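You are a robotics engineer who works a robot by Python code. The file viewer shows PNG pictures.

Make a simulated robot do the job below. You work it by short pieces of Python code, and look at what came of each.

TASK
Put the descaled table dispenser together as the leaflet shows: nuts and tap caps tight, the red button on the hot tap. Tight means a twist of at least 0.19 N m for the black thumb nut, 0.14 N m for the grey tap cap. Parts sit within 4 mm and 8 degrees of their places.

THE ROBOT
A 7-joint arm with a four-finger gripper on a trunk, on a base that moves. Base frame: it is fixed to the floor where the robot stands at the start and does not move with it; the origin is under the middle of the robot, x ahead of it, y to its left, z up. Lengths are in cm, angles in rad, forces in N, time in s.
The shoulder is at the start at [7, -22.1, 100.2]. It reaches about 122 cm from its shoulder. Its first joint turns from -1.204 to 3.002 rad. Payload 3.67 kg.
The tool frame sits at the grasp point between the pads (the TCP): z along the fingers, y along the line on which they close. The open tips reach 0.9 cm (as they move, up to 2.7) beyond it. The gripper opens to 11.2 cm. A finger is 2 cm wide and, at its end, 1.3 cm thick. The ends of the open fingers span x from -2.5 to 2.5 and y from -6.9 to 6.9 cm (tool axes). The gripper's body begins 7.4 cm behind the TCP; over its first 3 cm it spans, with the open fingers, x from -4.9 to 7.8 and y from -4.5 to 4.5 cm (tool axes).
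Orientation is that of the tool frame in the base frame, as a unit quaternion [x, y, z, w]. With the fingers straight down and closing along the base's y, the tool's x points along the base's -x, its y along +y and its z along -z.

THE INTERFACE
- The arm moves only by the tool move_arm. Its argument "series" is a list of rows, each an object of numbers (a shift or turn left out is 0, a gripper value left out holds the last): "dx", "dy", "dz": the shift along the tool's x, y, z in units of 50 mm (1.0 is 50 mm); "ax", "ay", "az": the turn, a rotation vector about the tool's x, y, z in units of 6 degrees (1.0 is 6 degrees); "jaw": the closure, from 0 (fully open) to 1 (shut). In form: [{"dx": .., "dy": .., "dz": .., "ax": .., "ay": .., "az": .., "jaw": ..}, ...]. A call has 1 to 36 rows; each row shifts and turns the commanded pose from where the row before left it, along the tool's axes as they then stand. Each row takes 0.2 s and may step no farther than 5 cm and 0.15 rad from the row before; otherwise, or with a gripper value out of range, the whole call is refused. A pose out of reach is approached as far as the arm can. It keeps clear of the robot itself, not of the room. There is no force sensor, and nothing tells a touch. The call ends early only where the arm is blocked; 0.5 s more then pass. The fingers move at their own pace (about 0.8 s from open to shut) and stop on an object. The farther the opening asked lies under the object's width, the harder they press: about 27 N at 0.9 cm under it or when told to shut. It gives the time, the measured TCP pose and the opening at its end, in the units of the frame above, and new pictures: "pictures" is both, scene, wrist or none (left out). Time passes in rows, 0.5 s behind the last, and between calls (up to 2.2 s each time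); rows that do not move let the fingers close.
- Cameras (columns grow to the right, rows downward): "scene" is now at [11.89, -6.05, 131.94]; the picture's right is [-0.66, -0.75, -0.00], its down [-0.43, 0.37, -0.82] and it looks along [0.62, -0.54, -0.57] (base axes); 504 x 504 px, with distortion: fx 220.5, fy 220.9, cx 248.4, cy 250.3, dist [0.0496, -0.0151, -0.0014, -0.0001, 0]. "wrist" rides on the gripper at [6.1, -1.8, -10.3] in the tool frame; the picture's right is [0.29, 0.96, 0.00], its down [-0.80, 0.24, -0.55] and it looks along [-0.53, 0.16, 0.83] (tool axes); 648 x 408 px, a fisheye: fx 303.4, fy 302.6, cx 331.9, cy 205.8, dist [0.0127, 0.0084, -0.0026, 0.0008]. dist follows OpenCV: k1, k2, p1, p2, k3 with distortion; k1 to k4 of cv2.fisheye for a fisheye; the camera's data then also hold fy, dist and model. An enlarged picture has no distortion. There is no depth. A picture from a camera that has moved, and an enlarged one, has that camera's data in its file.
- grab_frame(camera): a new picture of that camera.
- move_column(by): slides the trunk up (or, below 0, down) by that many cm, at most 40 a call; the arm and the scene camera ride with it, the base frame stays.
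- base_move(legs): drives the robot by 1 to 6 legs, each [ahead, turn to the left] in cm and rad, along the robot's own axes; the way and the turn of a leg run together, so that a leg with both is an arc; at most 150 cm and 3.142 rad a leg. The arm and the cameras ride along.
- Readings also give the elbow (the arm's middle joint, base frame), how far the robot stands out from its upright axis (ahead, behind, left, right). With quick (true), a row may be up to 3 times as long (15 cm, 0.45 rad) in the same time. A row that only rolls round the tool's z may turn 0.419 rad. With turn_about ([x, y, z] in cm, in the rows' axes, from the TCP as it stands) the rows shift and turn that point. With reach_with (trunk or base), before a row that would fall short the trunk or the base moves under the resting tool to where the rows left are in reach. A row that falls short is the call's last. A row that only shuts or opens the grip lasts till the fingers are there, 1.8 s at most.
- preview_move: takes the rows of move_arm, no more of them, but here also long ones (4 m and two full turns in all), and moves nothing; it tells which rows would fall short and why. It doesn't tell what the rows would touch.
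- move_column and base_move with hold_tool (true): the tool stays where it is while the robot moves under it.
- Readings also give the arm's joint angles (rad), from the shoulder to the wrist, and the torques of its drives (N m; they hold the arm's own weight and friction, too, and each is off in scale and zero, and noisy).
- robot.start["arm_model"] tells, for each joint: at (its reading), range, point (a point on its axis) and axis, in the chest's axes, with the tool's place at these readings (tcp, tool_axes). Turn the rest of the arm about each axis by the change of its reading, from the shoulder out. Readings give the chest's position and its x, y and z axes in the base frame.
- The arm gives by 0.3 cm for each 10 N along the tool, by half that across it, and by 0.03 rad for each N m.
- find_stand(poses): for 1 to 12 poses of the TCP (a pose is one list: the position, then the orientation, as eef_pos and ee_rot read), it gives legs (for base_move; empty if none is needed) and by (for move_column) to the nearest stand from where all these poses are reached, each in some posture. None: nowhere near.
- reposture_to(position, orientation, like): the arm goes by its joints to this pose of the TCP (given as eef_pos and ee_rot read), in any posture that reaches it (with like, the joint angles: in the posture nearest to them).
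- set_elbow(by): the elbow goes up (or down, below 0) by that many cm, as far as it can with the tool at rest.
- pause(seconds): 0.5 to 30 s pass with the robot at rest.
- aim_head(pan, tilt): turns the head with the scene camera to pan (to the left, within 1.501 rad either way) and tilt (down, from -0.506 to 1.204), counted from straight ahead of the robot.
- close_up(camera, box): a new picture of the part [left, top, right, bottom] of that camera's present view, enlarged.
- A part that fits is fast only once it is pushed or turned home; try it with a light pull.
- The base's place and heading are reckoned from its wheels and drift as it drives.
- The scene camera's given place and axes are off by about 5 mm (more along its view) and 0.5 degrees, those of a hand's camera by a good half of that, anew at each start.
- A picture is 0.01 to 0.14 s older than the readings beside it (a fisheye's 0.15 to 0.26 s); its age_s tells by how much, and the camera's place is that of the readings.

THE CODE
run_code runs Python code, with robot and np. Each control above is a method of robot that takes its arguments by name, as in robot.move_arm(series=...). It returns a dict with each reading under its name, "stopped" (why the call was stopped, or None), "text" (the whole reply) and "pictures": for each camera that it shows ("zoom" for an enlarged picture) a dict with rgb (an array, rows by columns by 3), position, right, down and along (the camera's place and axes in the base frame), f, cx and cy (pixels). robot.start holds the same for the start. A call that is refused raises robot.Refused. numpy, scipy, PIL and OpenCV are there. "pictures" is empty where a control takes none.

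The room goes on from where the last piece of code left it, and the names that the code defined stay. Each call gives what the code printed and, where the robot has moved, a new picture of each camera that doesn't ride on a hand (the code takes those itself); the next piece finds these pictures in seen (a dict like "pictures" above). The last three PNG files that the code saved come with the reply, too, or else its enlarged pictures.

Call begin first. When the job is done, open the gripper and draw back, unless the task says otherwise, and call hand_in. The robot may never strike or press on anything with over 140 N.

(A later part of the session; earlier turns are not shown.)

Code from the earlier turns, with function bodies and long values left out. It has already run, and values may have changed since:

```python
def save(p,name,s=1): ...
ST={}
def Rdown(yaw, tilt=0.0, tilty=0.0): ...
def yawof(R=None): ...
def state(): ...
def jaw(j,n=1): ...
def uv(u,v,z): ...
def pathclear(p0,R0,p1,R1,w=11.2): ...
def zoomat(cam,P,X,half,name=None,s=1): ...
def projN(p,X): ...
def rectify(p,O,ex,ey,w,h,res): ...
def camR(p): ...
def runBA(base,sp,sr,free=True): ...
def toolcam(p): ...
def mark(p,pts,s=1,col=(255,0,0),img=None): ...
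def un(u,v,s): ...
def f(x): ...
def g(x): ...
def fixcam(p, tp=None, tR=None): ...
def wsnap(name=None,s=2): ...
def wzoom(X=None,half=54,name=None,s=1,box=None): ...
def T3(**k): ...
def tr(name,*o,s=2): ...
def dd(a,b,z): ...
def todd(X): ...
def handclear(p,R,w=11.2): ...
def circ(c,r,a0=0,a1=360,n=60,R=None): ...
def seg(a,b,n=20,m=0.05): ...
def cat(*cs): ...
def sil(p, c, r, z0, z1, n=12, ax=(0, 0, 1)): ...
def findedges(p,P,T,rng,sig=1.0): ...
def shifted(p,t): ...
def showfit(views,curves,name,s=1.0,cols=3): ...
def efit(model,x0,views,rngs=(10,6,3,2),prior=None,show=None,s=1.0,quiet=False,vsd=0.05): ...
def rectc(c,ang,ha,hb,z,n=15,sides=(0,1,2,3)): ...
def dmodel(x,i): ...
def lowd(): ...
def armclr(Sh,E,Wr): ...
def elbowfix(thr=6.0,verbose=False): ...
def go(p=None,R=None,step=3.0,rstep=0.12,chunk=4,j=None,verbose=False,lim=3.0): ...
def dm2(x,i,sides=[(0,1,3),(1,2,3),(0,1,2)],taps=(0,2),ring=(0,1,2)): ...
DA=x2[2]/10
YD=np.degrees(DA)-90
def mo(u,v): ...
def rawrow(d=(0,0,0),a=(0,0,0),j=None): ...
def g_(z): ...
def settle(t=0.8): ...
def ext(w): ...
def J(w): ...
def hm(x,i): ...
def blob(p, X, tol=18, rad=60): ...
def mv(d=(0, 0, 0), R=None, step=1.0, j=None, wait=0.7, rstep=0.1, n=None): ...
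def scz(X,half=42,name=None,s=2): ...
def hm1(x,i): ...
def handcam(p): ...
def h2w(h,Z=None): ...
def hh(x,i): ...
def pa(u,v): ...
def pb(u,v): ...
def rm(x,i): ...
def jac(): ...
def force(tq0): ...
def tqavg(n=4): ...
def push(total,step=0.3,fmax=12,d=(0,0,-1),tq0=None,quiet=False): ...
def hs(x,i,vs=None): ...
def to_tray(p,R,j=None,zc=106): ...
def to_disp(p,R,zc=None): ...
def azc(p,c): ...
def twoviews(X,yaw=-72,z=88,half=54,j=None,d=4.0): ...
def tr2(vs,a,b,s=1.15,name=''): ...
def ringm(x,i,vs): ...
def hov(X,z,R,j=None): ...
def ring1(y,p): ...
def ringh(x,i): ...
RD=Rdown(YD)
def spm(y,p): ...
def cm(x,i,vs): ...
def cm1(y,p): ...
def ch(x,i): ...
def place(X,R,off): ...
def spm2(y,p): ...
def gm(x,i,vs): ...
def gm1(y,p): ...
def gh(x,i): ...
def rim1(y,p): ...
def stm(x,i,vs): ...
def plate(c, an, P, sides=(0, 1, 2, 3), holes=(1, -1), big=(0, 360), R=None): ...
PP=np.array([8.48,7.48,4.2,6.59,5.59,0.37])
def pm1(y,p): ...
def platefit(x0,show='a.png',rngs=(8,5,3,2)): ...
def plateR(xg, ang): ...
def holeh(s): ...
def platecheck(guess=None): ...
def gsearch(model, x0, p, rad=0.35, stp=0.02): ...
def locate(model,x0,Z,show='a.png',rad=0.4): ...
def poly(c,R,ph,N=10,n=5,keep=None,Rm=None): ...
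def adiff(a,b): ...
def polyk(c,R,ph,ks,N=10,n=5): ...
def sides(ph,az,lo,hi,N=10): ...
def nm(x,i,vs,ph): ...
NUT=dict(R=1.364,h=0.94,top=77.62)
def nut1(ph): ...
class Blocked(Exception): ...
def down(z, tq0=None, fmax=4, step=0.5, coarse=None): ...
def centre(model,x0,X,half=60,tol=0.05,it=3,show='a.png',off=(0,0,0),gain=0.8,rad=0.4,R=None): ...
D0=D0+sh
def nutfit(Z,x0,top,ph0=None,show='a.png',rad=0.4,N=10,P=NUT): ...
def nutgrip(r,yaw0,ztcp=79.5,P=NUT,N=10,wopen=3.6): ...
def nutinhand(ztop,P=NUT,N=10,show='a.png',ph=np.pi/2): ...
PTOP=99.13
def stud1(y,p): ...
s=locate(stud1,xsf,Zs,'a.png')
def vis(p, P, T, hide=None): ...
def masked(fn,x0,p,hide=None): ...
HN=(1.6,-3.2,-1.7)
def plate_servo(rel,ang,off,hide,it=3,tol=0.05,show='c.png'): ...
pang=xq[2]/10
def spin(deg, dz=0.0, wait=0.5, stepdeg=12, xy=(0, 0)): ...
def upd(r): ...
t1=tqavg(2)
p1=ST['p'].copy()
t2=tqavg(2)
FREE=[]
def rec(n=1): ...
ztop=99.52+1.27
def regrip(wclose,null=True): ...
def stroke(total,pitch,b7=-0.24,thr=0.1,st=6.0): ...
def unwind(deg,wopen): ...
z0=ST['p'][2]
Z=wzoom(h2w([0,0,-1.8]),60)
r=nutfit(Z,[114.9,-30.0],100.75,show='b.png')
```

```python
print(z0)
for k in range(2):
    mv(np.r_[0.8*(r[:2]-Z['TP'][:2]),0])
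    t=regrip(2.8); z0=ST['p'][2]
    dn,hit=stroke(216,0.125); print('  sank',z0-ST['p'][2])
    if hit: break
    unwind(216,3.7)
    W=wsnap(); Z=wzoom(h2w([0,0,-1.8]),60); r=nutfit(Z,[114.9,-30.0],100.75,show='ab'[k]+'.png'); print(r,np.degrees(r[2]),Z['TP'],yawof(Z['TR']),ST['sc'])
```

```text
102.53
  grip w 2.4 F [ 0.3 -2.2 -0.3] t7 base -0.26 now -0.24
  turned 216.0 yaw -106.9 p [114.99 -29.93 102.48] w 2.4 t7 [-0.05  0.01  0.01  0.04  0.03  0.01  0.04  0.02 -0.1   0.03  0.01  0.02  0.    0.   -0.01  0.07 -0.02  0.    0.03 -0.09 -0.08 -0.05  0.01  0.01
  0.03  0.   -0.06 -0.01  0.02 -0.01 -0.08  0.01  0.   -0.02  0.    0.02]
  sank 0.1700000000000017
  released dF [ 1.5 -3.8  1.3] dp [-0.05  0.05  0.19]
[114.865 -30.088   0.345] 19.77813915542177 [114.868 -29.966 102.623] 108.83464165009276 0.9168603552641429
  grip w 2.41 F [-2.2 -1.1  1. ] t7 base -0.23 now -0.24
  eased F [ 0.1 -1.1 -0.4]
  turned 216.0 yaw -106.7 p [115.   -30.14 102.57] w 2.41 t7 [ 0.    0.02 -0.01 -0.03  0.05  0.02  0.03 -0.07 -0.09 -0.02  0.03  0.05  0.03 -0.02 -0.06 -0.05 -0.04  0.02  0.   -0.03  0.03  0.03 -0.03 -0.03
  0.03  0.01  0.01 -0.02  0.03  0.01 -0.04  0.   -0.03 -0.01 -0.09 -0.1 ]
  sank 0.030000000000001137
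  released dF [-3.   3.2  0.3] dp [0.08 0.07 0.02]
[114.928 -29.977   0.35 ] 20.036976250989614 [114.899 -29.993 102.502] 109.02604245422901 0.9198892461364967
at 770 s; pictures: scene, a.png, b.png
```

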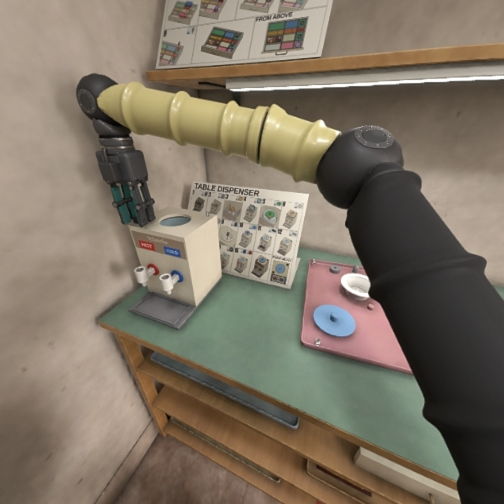

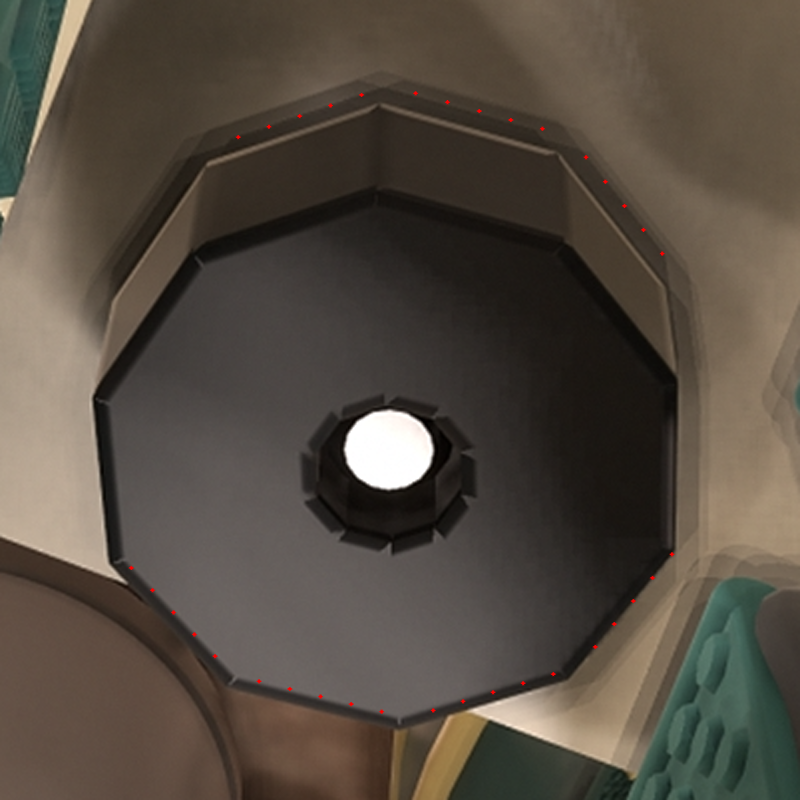

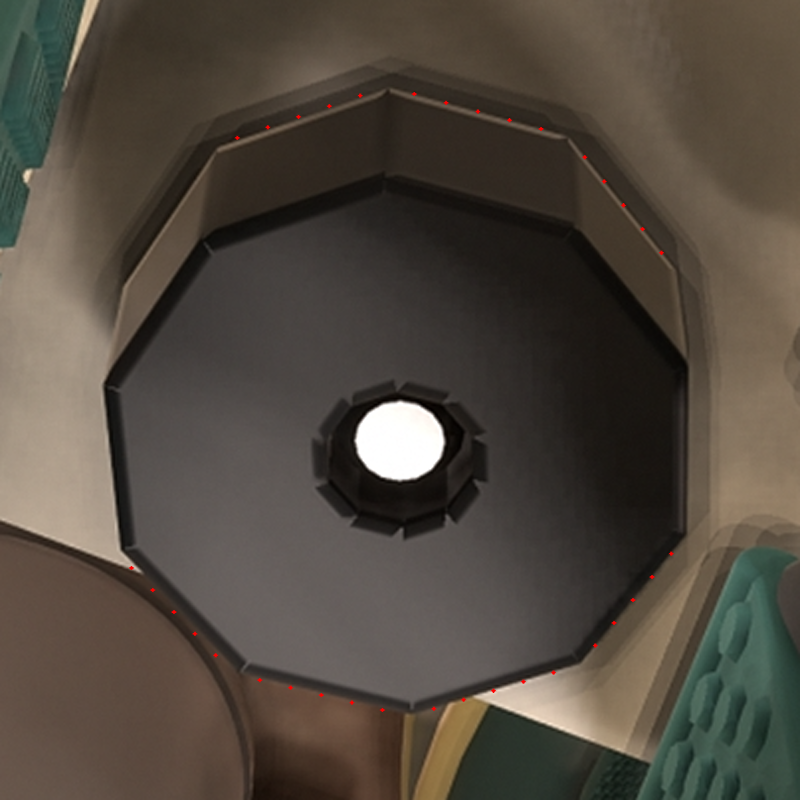

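```python
for k in range(4):
    mv(np.r_[0.7*(r[:2]+[0,0.03]-Z['TP'][:2]),0])
    t=regrip(2.8); z0=ST['p'][2]
    dn,hit=stroke(216,0.1)
    if hit: break
    unwind(216,3.7)
    W=wsnap(); Z=wzoom(h2w([0,0,-1.8]),60); r=nutfit(Z,[114.9,-30.0],100.7,show='a.png'); print(r,np.degrees(r[2]),Z['TP'],yawof(Z['TR']),ST['sc'])
W=wsnap(); Z=wzoom(h2w([0,0,-1.8]),60,'b.png'); scz(np.r_[s,100],name='c.png');
```

```text
grip w 2.41 F [-0.1 -2.3  0.1] t7 base -0.22 now -0.28
  turned 216.0 yaw -106.7 p [114.96 -29.98 102.44] w 2.41 t7 [ 0.    0.02  0.   -0.01  0.02  0.   -0.06  0.   -0.05 -0.02  0.    0.02  0.02  0.02  0.02 -0.04 -0.07 -0.03  0.01 -0.03  0.01  0.02  0.02  0.04
 -0.01  0.02  0.01 -0.01  0.03  0.03  0.02 -0.04 -0.05  0.01  0.04  0.02]
  released dF [-3.7 -0.5 -5.8] dp [-0.04  0.04  0.06]
[114.918 -30.175   0.352] 20.14171431122976 [114.871 -30.018 102.614] 108.81901688471727 0.9110011299272762
  grip w 2.4 F [-3.3 -1.  -0.5] t7 base -0.25 now -0.21
  eased F [ 1.  -1.4  2.5]
  turned 216.0 yaw -106.9 p [114.98 -29.99 102.54] w 2.4 t7 [ 0.02  0.    0.01 -0.01  0.    0.02  0.01  0.   -0.08 -0.03  0.    0.02 -0.02 -0.01 -0.06  0.06 -0.03  0.01  0.01 -0.04 -0.05 -0.01 -0.01  0.
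  0.02  0.02  0.02 -0.04 -0.03 -0.04 -0.11 -0.01  0.03  0.01 -0.01  0.01]
  released dF [ 2.8  3.1 -2.6] dp [ 0.15 -0.12  0.04]
[115.154 -30.263   0.355] 20.355280225273983 [114.952 -30.118 102.55 ] 108.90900076550842 0.9336085084020717
  grip w 2.49 F [ 1.1  0.1 -0.2] t7 base -0.25 now -0.24
  turned 216.0 yaw -106.8 p [115.19 -30.15 102.53] w 2.38 t7 [-0.07 -0.01 -0.09  0.02  0.01  0.02  0.01 -0.01 -0.16  0.02 -0.05 -0.01 -0.06  0.01  0.04  0.01 -0.07 -0.04  0.02  0.02  0.06 -0.02  0.02  0.04
 -0.02  0.01  0.03  0.03  0.01  0.07  0.09  0.07  0.02  0.05  0.12 -0.06]
  released dF [ 1.3  4.5 -2.1] dp [0.05 0.   0.05]
[115.318 -30.161   0.353] 20.237094233548927 [115.254 -30.117 102.648] 108.9802153023656 0.7429198860891727
  grip w 2.43 F [-1.9 -1.9 -0.7] t7 base -0.24 now -0.29
  eased F [-2.1  1.4 -1. ]
  torque 0.083 at 12.0
  turned 12.0 yaw 97.2 p [115.13 -30.14 102.64] w 2.42 t7 [0.12 0.11]
at 892 s; pictures: scene, a.png, b.png, c.png
```

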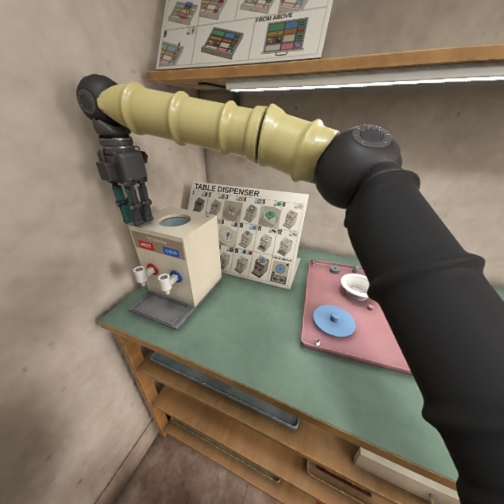

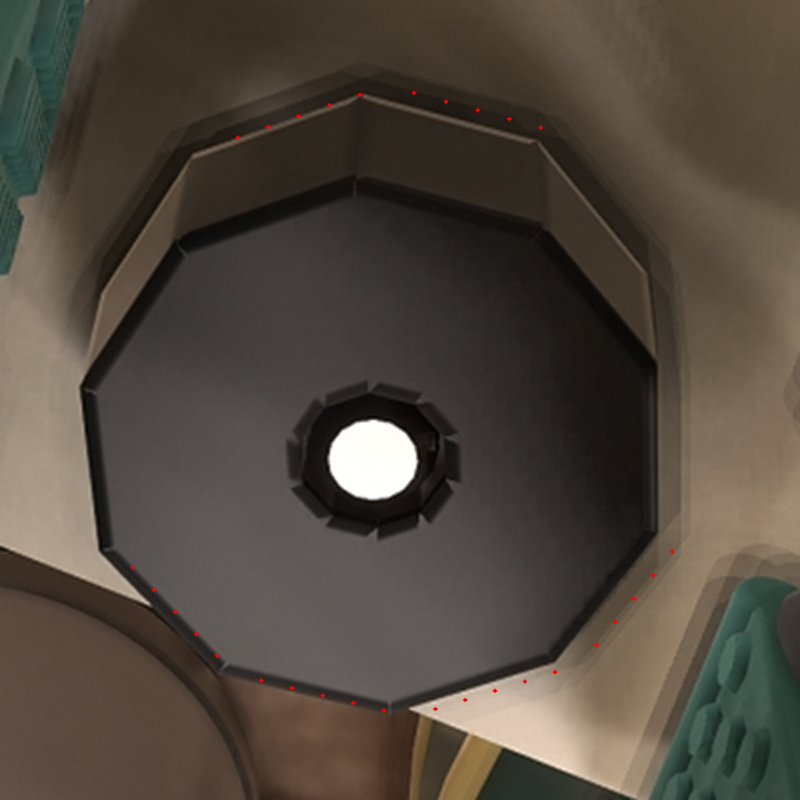

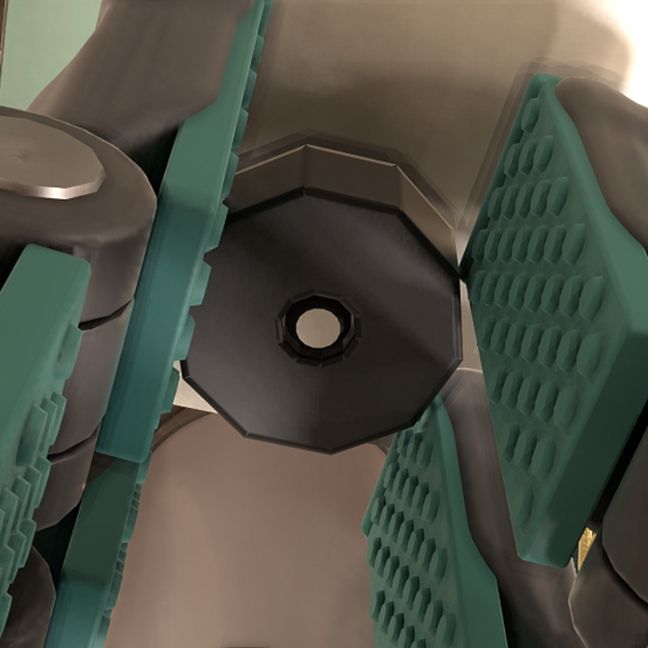

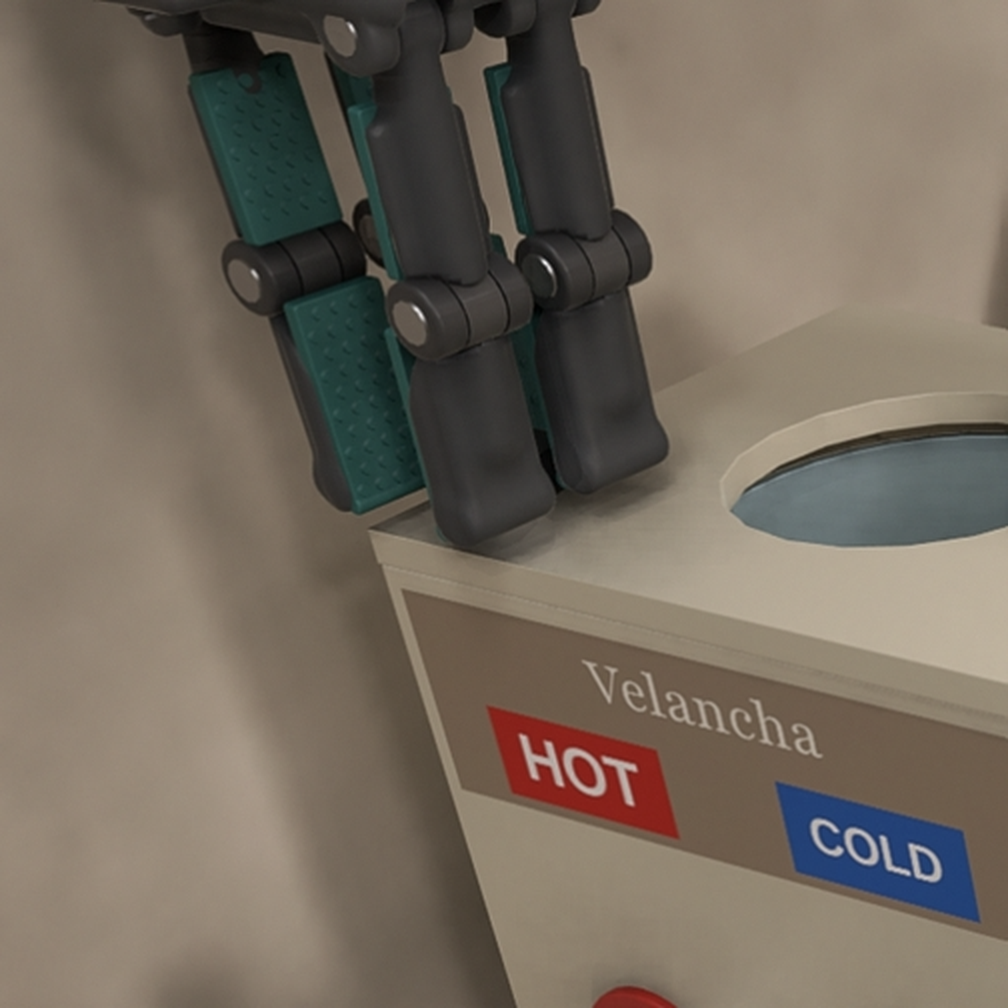

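```python
def platepose(hide=HN,show='c.png',box=[170,0,490,320],drange=(-4,4.1,1.0),rad=0.5,holes=()):
    W=wsnap(); Zp=wzoom(box=box); c0=np.array(ST['pc']); a0=ST.get('pa',pang); best=None
    ok=vis(Zp,*plate([*c0,PTOP],a0,PP,holes=holes),hide)
    def fn(y,a): P,T=plate([y[0],y[1],PTOP],a,PP,holes=holes); return P[ok],T[ok]
    for d in np.arange(*drange):
        a=a0+np.radians(d); c,sc=gsearch(lambda y:fn(y,a),c0,Zp,rad,0.03)
        if best is None or sc>best[0]: best=(sc,c,a)
    y=efit(lambda y,i:fn(y,y[2]/10),[*best[1],best[2]*10],[Zp],(6,4,3,2),show=show,quiet=True)
    ST['pc']=y[:2]; ST['pa']=y[2]/10; ST['Z']=Zp
    return y[:2],np.degrees(y[2]/10),best[0]
print(platepose())
for i in range(6):
    spin(4,0.001,wait=0); d=tqavg(3)[6]+0.24; c,a,sc=platepose(drange=(-1,1.1,0.5),rad=0.3); print('yaw %.1f'%yawof(),'t7 %.3f'%d,'w',ST['w'],'plate',c,'%.2f'%a,'%.2f'%sc)
    if d>0.3: break
```

```text
(array([109.811, -36.73 ]), np.float64(11.09374810953617), np.float64(0.9861911366400916))
yaw 93.2 t7 0.017 w 2.42 plate [109.804 -36.782] 11.10 1.00
yaw 89.0 t7 0.037 w 2.42 plate [109.817 -36.749] 11.22 1.00
yaw 85.1 t7 0.083 w 2.42 plate [109.831 -36.761] 11.20 1.00
yaw 80.9 t7 0.083 w 2.42 plate [109.818 -36.713] 11.15 1.00
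yaw 76.9 t7 0.100 w 2.42 plate [109.754 -36.748] 11.09 1.00
yaw 72.9 t7 0.050 w 2.42 plate [109.881 -36.742] 11.08 1.00
at 905 s; pictures: scene, c.png
```

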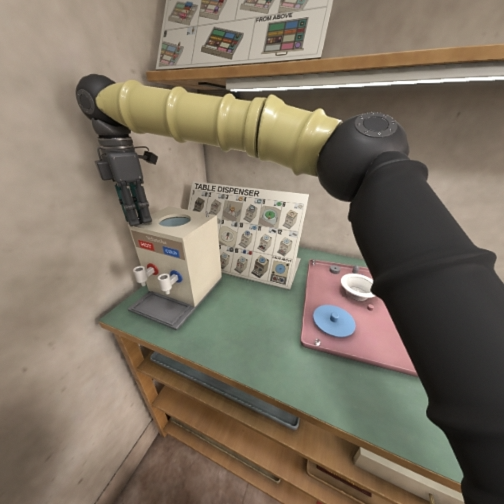

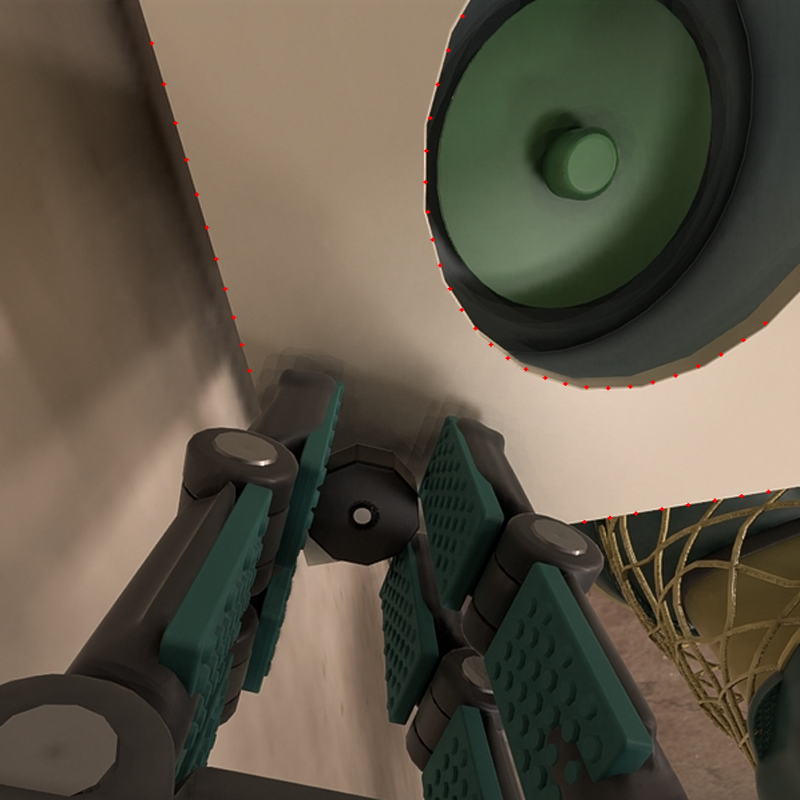

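```python
def tighten(maxdeg,goal,st=8,b7=-0.24,pitch=0.1,pose=platepose,amax=2.5):
    done=0; a0=np.degrees(ST['pa'])
    while done<maxdeg:
        spin(st,pitch*st/360,wait=0); done+=st; d0=ST['tq'][6]-b7; d=tqavg(3)[6]-b7; c,a,sc=pose(drange=(-2,1.1,1),rad=0.3)
        print('yaw %.1f'%yawof(),'t7 %.2f %.3f'%(d0,d),'w',ST['w'],'body',c,'%.2f'%a,'%.2f'%sc)
        if d>goal or abs(a-a0)>amax: return done,d
    return done,d
tighten(176,0.3)
```

```text
yaw 65.3 t7 0.15 0.087 w 2.42 body [109.87  -36.823] 11.21 1.00
yaw 57.4 t7 0.17 0.107 w 2.42 body [109.764 -36.764] 11.85 0.95
yaw 49.0 t7 0.16 0.077 w 2.42 body [109.79  -36.805] 12.09 0.98
yaw 41.3 t7 0.16 0.057 w 2.42 body [109.712 -36.762] 12.85 0.95
yaw 33.1 t7 0.21 0.080 w 2.42 body [109.852 -36.826] 10.78 0.98
yaw 25.1 t7 0.23 0.057 w 2.42 body [109.895 -36.783] 10.89 0.98
yaw 17.0 t7 0.20 0.123 w 2.42 body [109.809 -36.821] 10.60 0.94
yaw 9.2 t7 0.24 0.153 w 2.42 body [109.865 -36.794] 10.93 0.95
yaw 1.1 t7 0.27 0.110 w 2.42 body [109.885 -36.776] 10.83 0.94
yaw -6.9 t7 0.26 0.110 w 2.42 body [109.862 -36.753] 10.91 0.96
yaw -14.9 t7 0.26 0.123 w 2.42 body [109.886 -36.781] 10.90 0.97
yaw -22.8 t7 0.32 0.130 w 2.37 body [109.854 -36.75 ] 11.41 0.99
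yaw -30.7 t7 0.26 0.183 w 2.45 body [109.85  -36.699] 11.12 1.00
yaw -38.6 t7 0.38 0.163 w 2.48 body [109.891 -36.83 ] 12.12 0.96
yaw -47.0 t7 0.24 0.113 w 2.44 body [109.896 -36.685] 12.43 0.97
yaw -54.8 t7 0.34 0.143 w 2.44 body [109.869 -36.693] 12.61 0.97
yaw -62.8 t7 0.44 0.203 w 2.44 body [109.881 -36.79 ] 10.57 0.94
yaw -70.6 t7 0.38 0.213 w 2.44 body [109.887 -36.784] 10.63 1.00
yaw -78.7 t7 0.47 0.197 w 2.44 body [109.881 -36.732] 10.55 0.99
yaw -86.6 t7 0.20 0.190 w 2.44 body [109.85  -36.746] 10.65 1.00
yaw -94.9 t7 0.05 0.100 w 2.44 body [109.821 -36.75 ] 10.59 0.99
yaw -102.7 t7 0.14 0.097 w 2.36 body [109.064 -36.629] 11.02 1.00
at 950 s; pictures: scene, c.png
```

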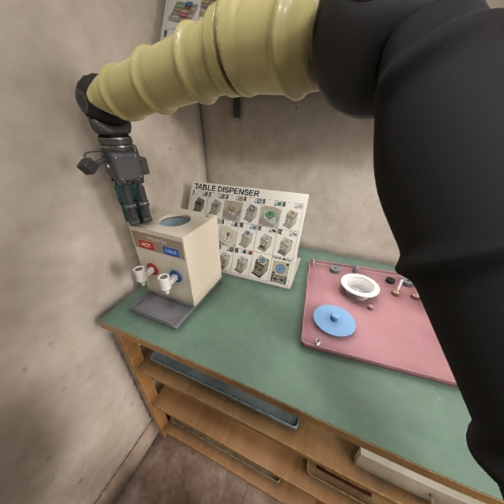

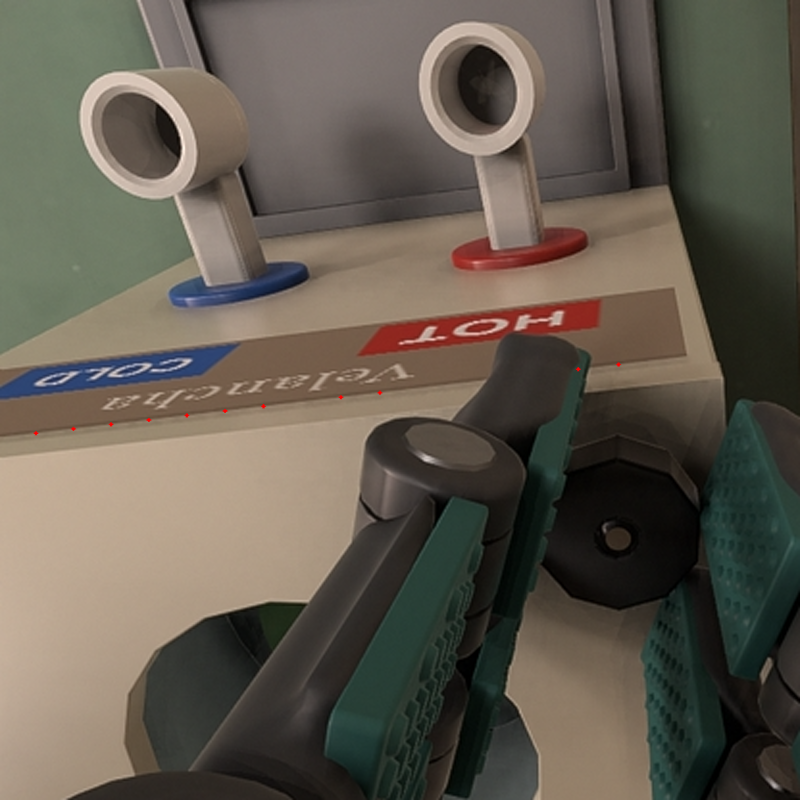

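```python
def nutphase(ztop,show='a.png',P=NUT,N=10,c0=(0,0),rad=0.15):
    W=wsnap(); Z=wzoom(h2w([0,0,ztop]),60); Hc=handcam(Z); az=azc(Hc,[0,0]); best=None
    for ph in np.radians(np.arange(0,360/N,2)):
        s1=sides(ph,az,125,180,N); s2=sides(ph,az,0,55,N)
        m=lambda y:cat(polyk([y[0],y[1],ztop],P['R'],ph,s1,N),polyk([y[0],y[1],ztop-P['h']],P['R'],ph,s2,N),polyk([y[0],y[1],ztop],P['R'],ph,s2,N))
        x,sc=gsearch(m,c0,Hc,rad,0.015)
        if best is None or sc>best[0]: best=(sc,x,ph,s1,s2)
    sc,x,ph,s1,s2=best
    y=efit(lambda y,i:cat(polyk([y[0],y[1],ztop],P['R'],y[2],s1,N),polyk([y[0],y[1],ztop-P['h']],P['R'],y[2],s2,N)),[*x,ph],[Hc],(3,2),show=show,quiet=True)
    inh=adiff((np.degrees(y[2])-90)*N,0)/N
    return y[:2],inh,(inh+yawof(Z['TR']))%(360/N),sc
print(nutphase(100.63-ST['p'][2]))
unwind(144,3.7); print('t7 free',tqavg(4)[6]); mv([0,0,-0.25]); o=nutphase(100.63-ST['p'][2],'b.png',rad=0.3); print(o,ST['p'])
```

```text
(array([-0.036, -0.013]), np.float64(-0.9228788703871033), np.float64(4.310778431580431), np.float64(0.9660012847204426))
  released dF [ 2.4  3.2 -2.1] dp [-0.25  0.17 -0.12]
t7 free -0.24
(array([-0.017, -0.065]), np.float64(-0.4843062176634135), np.float64(4.268149833103955), np.float64(0.8375272984225354)) [115.28 -30.13 102.42]
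at 962 s; pictures: scene, a.png, b.png
```

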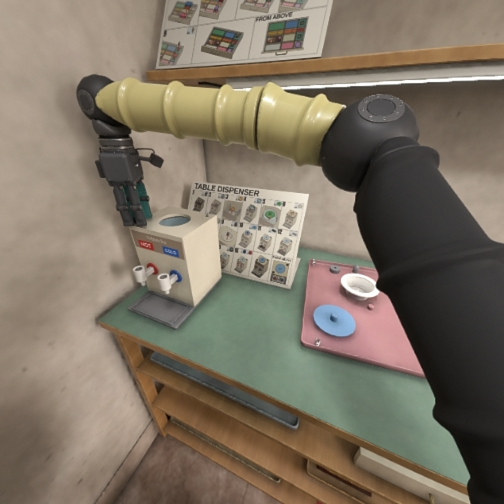

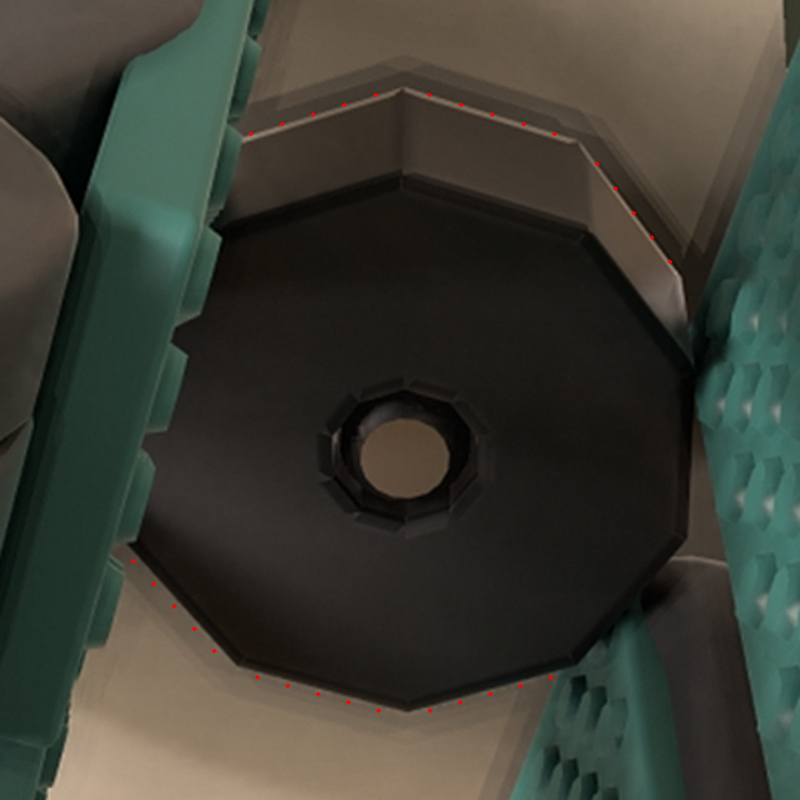

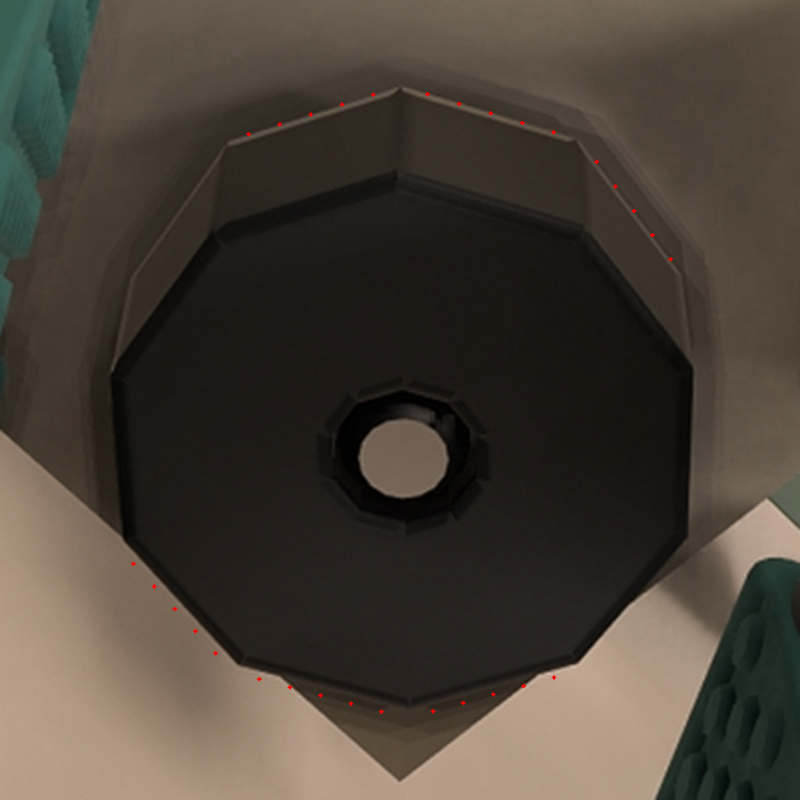

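```python
mv(np.r_[(h2w([*o[0],0])-ST['p'])[:2]*0.8,0]); t=regrip(2.8); zt=100.6-ST['p'][2]
for i in range(8):
    spin(3,0,wait=0); d0=ST['tq'][6]+0.24; d=[round(upd(robot.pause(seconds=0.5))['joint torques'][6]+0.24,2) for k in range(3)]; o=nutphase(zt)
    print('yaw %.1f'%yawof(),'t7 %.2f'%d0,d,'w',ST['w'],'lag %.1f nut %.1f'%(o[1],o[2]),o[0],'%.2f'%o[3])
    if np.mean(d)>0.3 or o[1]>6: break
```

```text
grip w 2.4 F [-1.4  0.3  0. ] t7 base -0.25 now -0.30
yaw 38.5 t7 0.24 [0.32, 0.18, 0.16] w 2.35 lag 1.6 nut 4.1 [-0.027 -0.01 ] 0.80
yaw 35.6 t7 0.44 [0.34, 0.36, 0.3] w 2.4 lag 4.8 nut 4.4 [-0.034 -0.009] 0.82
at 971 s; pictures: scene, a.png
```

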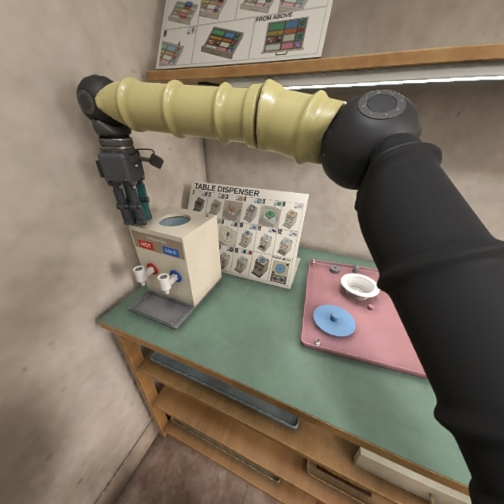

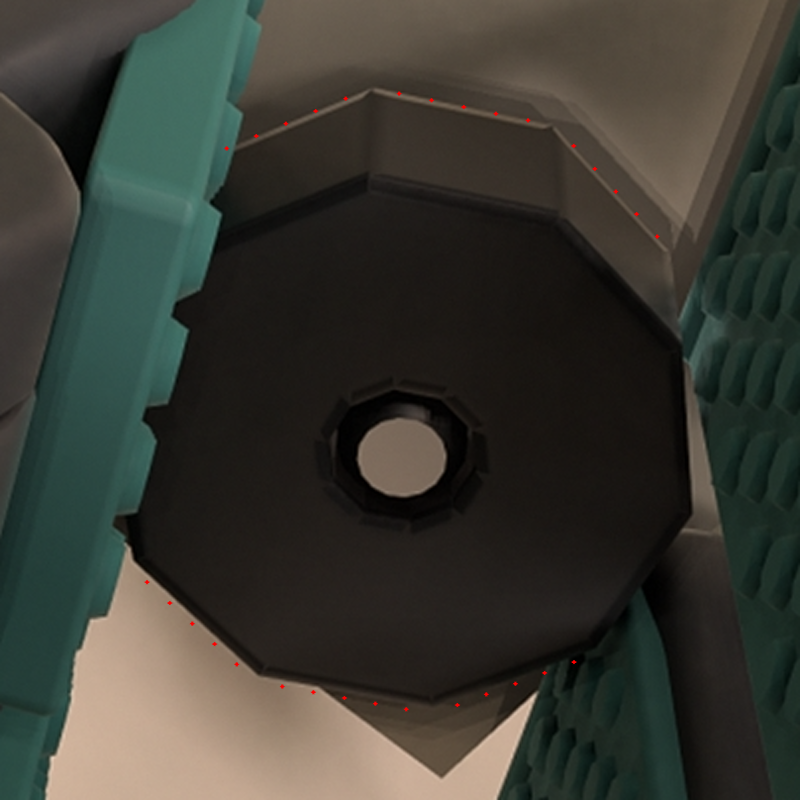

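```python
jaw(J(3.8)); settle(0.5); mv([0,0,4]); go(dd(0,3,107),RD,j=J(8)); settle()
print(platepose(hide=None,box=[140,0,540,400],drange=(-3,2.1,1),rad=0.9))
ST['pa']=np.radians(10.8); ST['pc']=np.array([109.86,-36.76]); print(platepose(hide=None,box=[140,0,540,400],drange=(-1,1.1,0.5),rad=0.4)); save(ST['W'],'b.png',2)
def setbody(c,a):
    global D0,DA,YD,RD
    D0=np.r_[c[:2],0]; DA=np.radians(a); YD=a-90; RD=Rdown(YD)
setbody(ST['pc'],np.degrees(ST['pa']))
NB=np.array([57.10,-75.82,77.65])
to_tray(np.r_[NB[:2],90],Rdown(-72),j=J(6)); hov(NB+[0,2,0],85,Rdown(-72)); settle(); W=wsnap(); Z=wzoom(NB,60); rb=nutfit(Z,NB,77.65); print(rb,np.degrees(rb[2]),ST['sc'])
```

```text
(array([109.802, -36.769]), np.float64(10.611861638037775), np.float64(0.8686829170918008))
(array([109.797, -36.774]), np.float64(10.560624320739409), np.float64(0.8723400184176916))
[ 57.07  -75.862   0.241] 13.83653159682183 0.9944880061186172
at 991 s; pictures: scene, c.png, b.png, a.png
```

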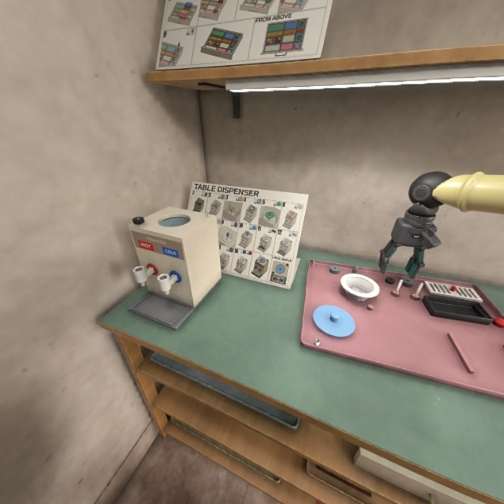

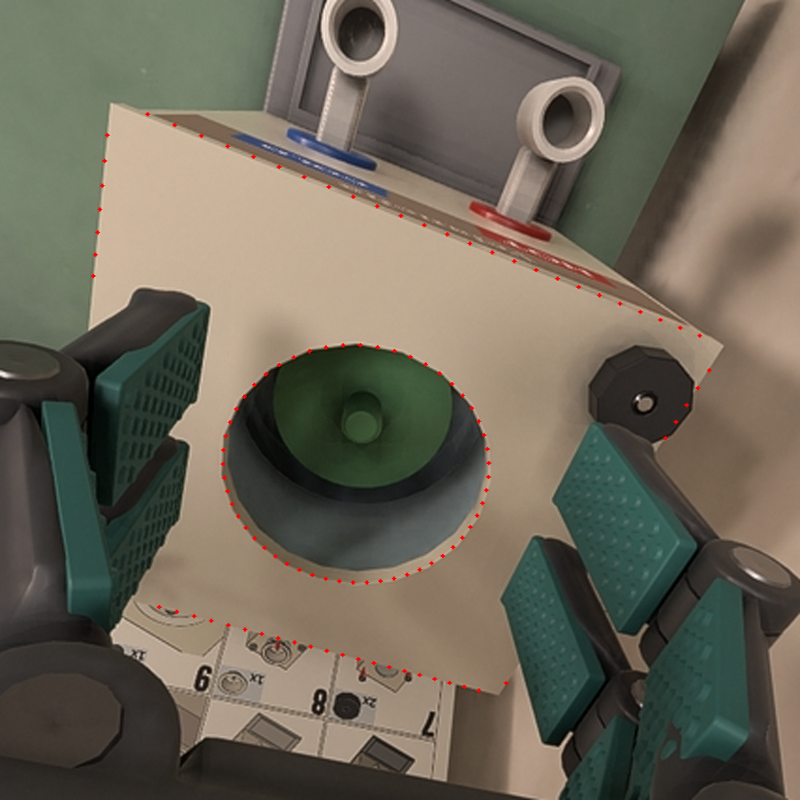

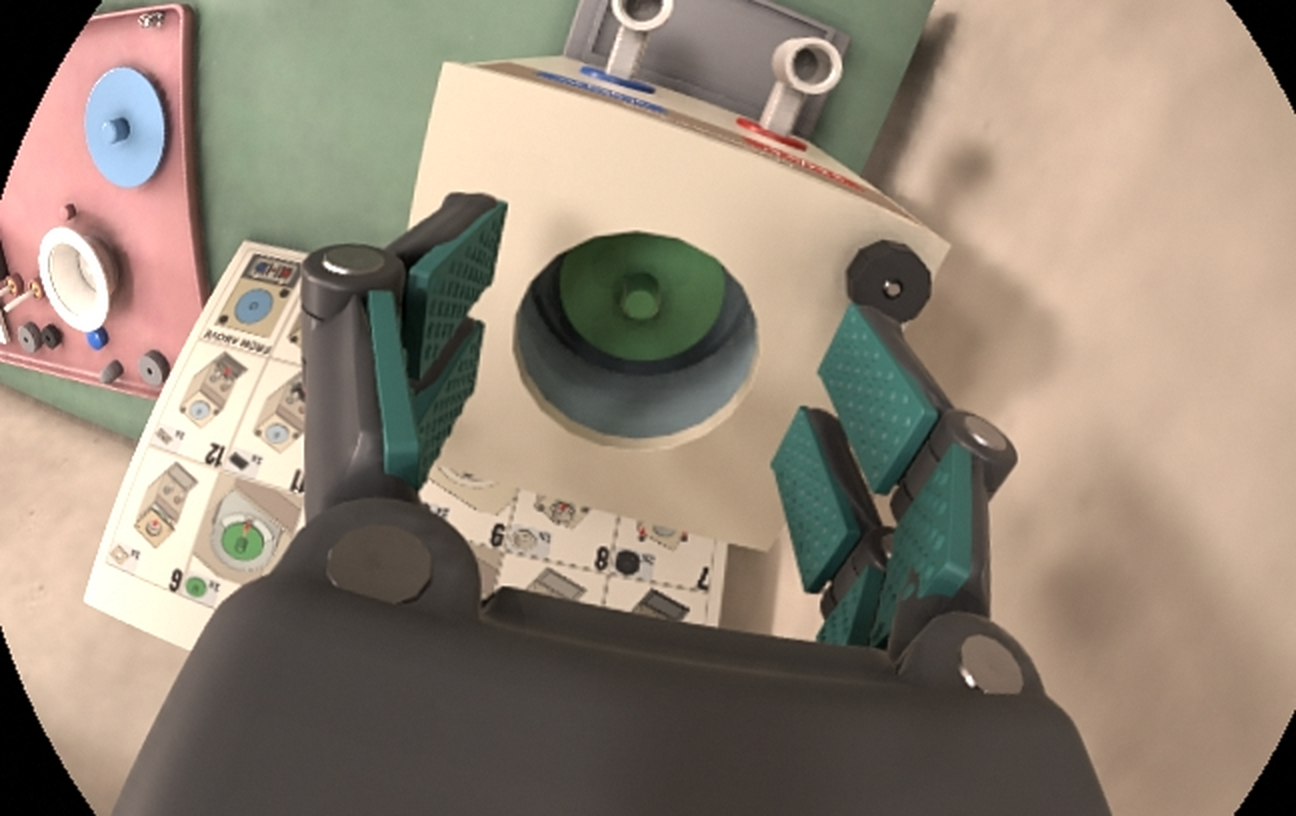

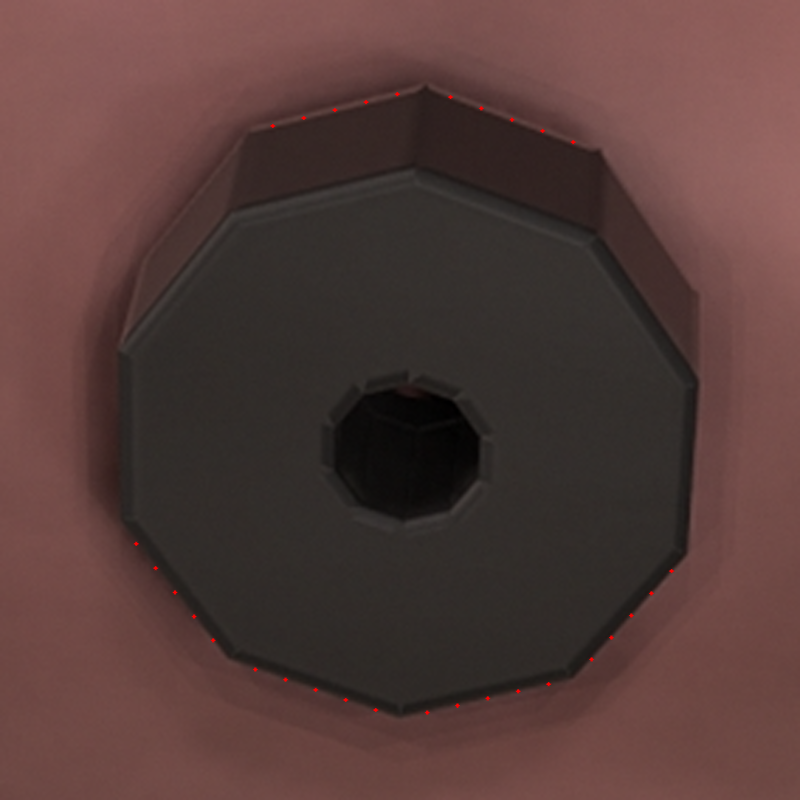

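```python
hov(rb,85,Rdown(31.8),j=J(3.6)); hov(rb,82,Rdown(31.8)); settle()
zg=nutgrip(rb,31.8); yg=nutinhand(NUT['top']-zg)
OFF=np.array([yg[0],yg[1],76.38-zg])
go(ST['p']+[0,0,8]); go(uv(60,-60,98)); go(uv(82,-52,108),Rdown(50)); R100=Rdown(YD+185)
SB=dd(-6.59,-5.59,0)
print(pathclear(ST['p'],ST['R'],place(SB+[0,0,103.8],R100,OFF),R100,3))
```

```text
yaw 31.83653159682183
[ 57.121 -75.876   0.234] [0.035 0.128] 0.9888844174765363 32.24184397236793
[ 57.118 -75.849   0.234] [0.041 0.04 ] 0.9961023998807443 32.21749270374409
w 2.42 [-0.424  0.905 -0.653 -0.106 -0.098  0.017] 79.55309787330803
fit [ 0.143  0.022 -1.9    1.554 -0.038  0.075] n 31 med|r| 0.17 inl 0.81 
{'disp': 4.0, 'tap': 16.1, 'leaf': 15.1, 'shelf': 4.5, 'wall': 20.7, 'tray': 21.8}
at 1017 s; pictures: scene, a.png
```

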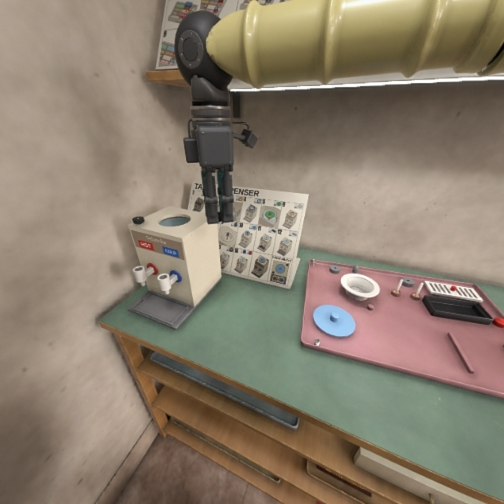

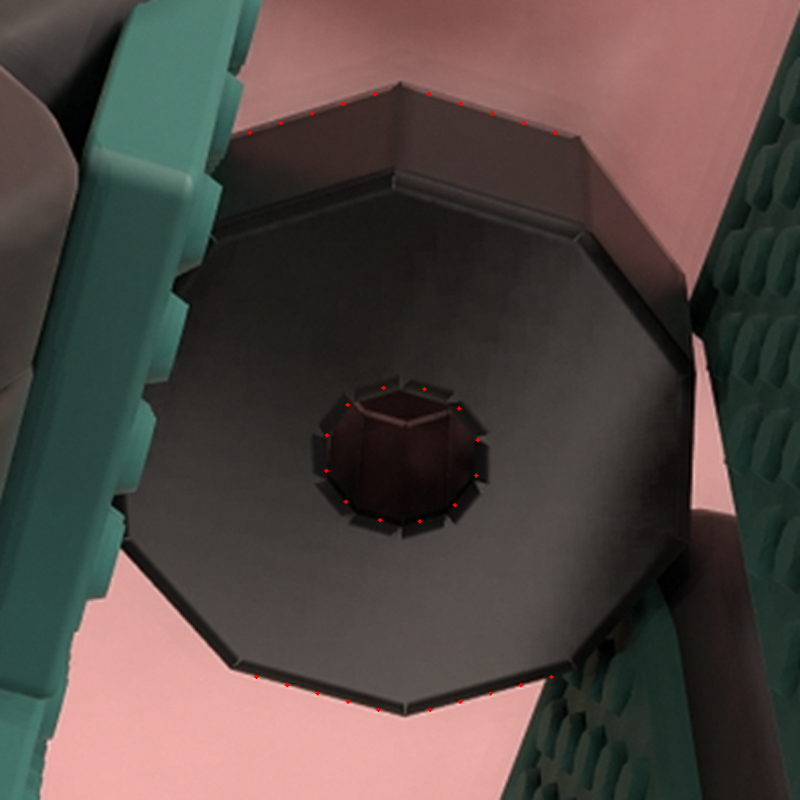

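```python
go(place(SB+[0,2,103.8],RD,OFF),RD); print(go(place(SB+[0,0,103.8],RD,OFF),RD)); settle(); state()
c,a,sc=platepose(drange=(-1,1.1,0.5),rad=0.3); Zs=wzoom(SB+[0,0,100],54,'b.png'); s=locate(stud1,SB,Zs,'a.png'); print(c,a,sc,s,ST['sc'],SB)
relB=s-c; pang=np.radians(a)
```

```text
5.175660010315681
t 1025.5 p [104.21 -43.19 106.85] yaw -79.61 zaxis [-0.002  0.001 -1.   ] w 2.42 
  q [ 2.559 -0.07   0.831  1.292 -0.38  -1.403  1.154] tq [ 37.98  15.36   6.34 -17.57   0.11   0.18  -0.24] elbow [58.15, -30.62, 133.9] chest [53.82, 9.59, 92.21]
[109.819 -36.7  ] 10.84212319853803 0.9698626572300074 [104.323 -43.13 ] 0.6174204288460581 [104.343 -43.477   0.   ]
at 1025 s; pictures: scene, c.png, b.png, a.png
```

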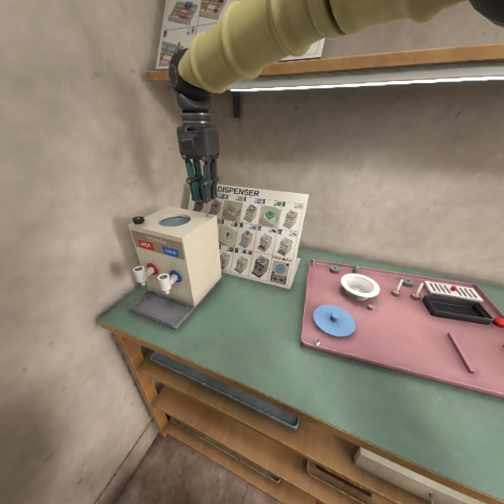

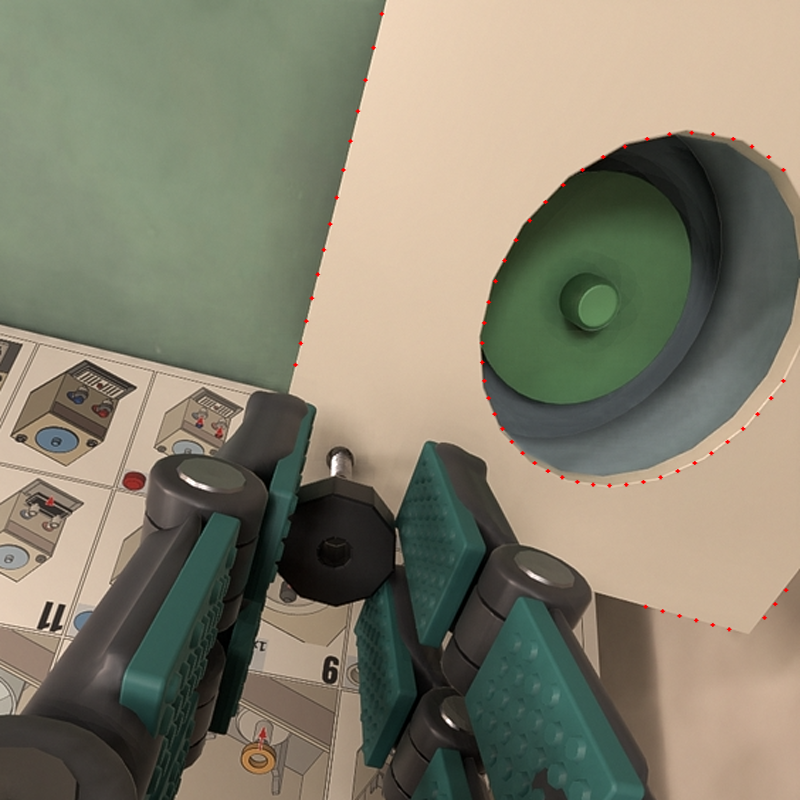

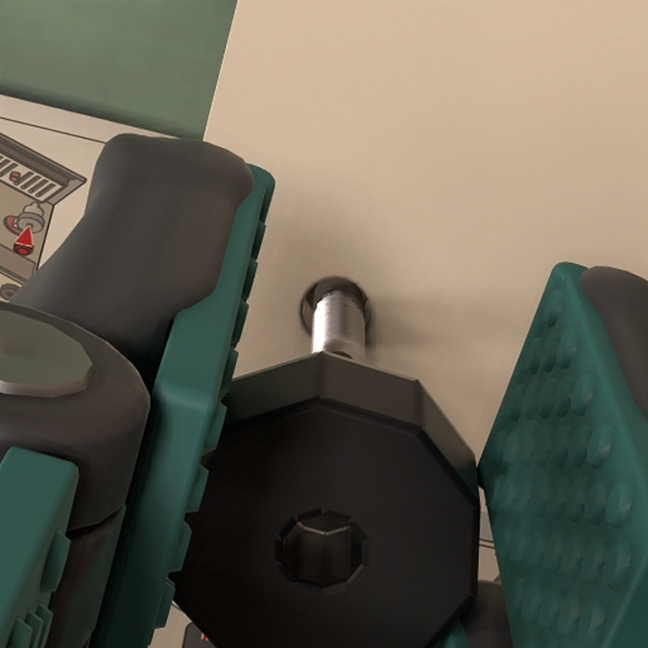

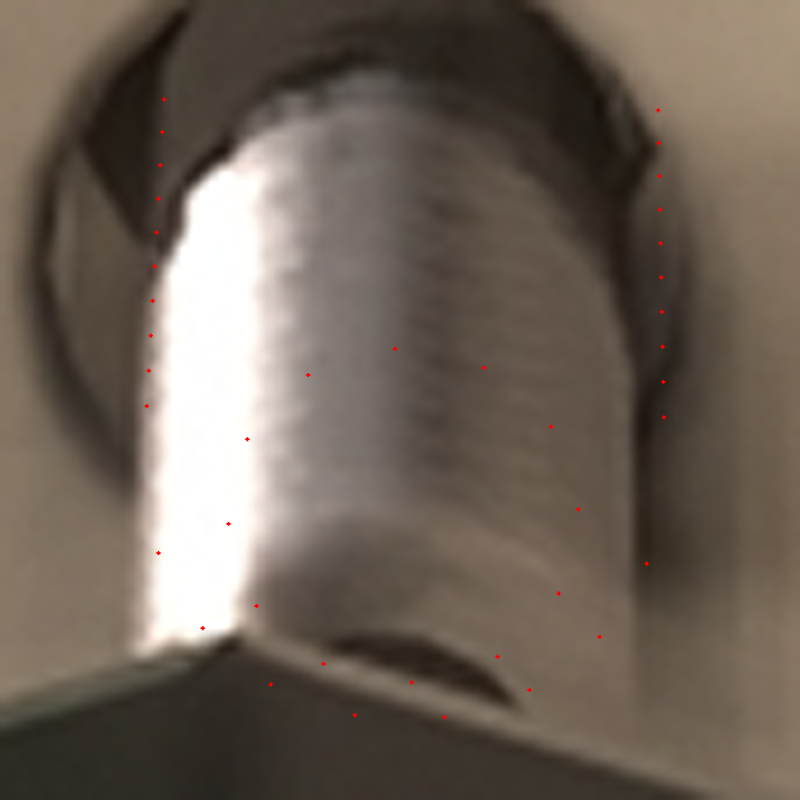

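```python
mv(dd(0,-0.8,0)-dd(0,0,0))
c,a,sc=platepose(drange=(-1,1.1,0.5),rad=0.3); Zs=wzoom(SB+[0,0,100],54); s=locate(stud1,SB,Zs,'a.png'); print(c,a,sc,s,ST['sc'],SB)
relB=s-c; pang=np.radians(a)
if ST['sc']>0.7:
    hp=h2w(OFF,Zs); mv(np.r_[s-hp[:2],101.1-hp[2]],RD)
    plate_servo(relB,pang,OFF,HN,it=4)
```

```text
[109.879 -36.807] 10.720487858882066 0.9812464218257418 [104.522 -43.575] 0.9309199050244932 [104.343 -43.477   0.   ]
   plate [109.802 -36.836] sc 0.98 err [ 0.011 -0.008] at [104.434 -43.595 101.113] tilt [-1.9  2.8]
at 1028 s; pictures: scene, a.png, c.png
```

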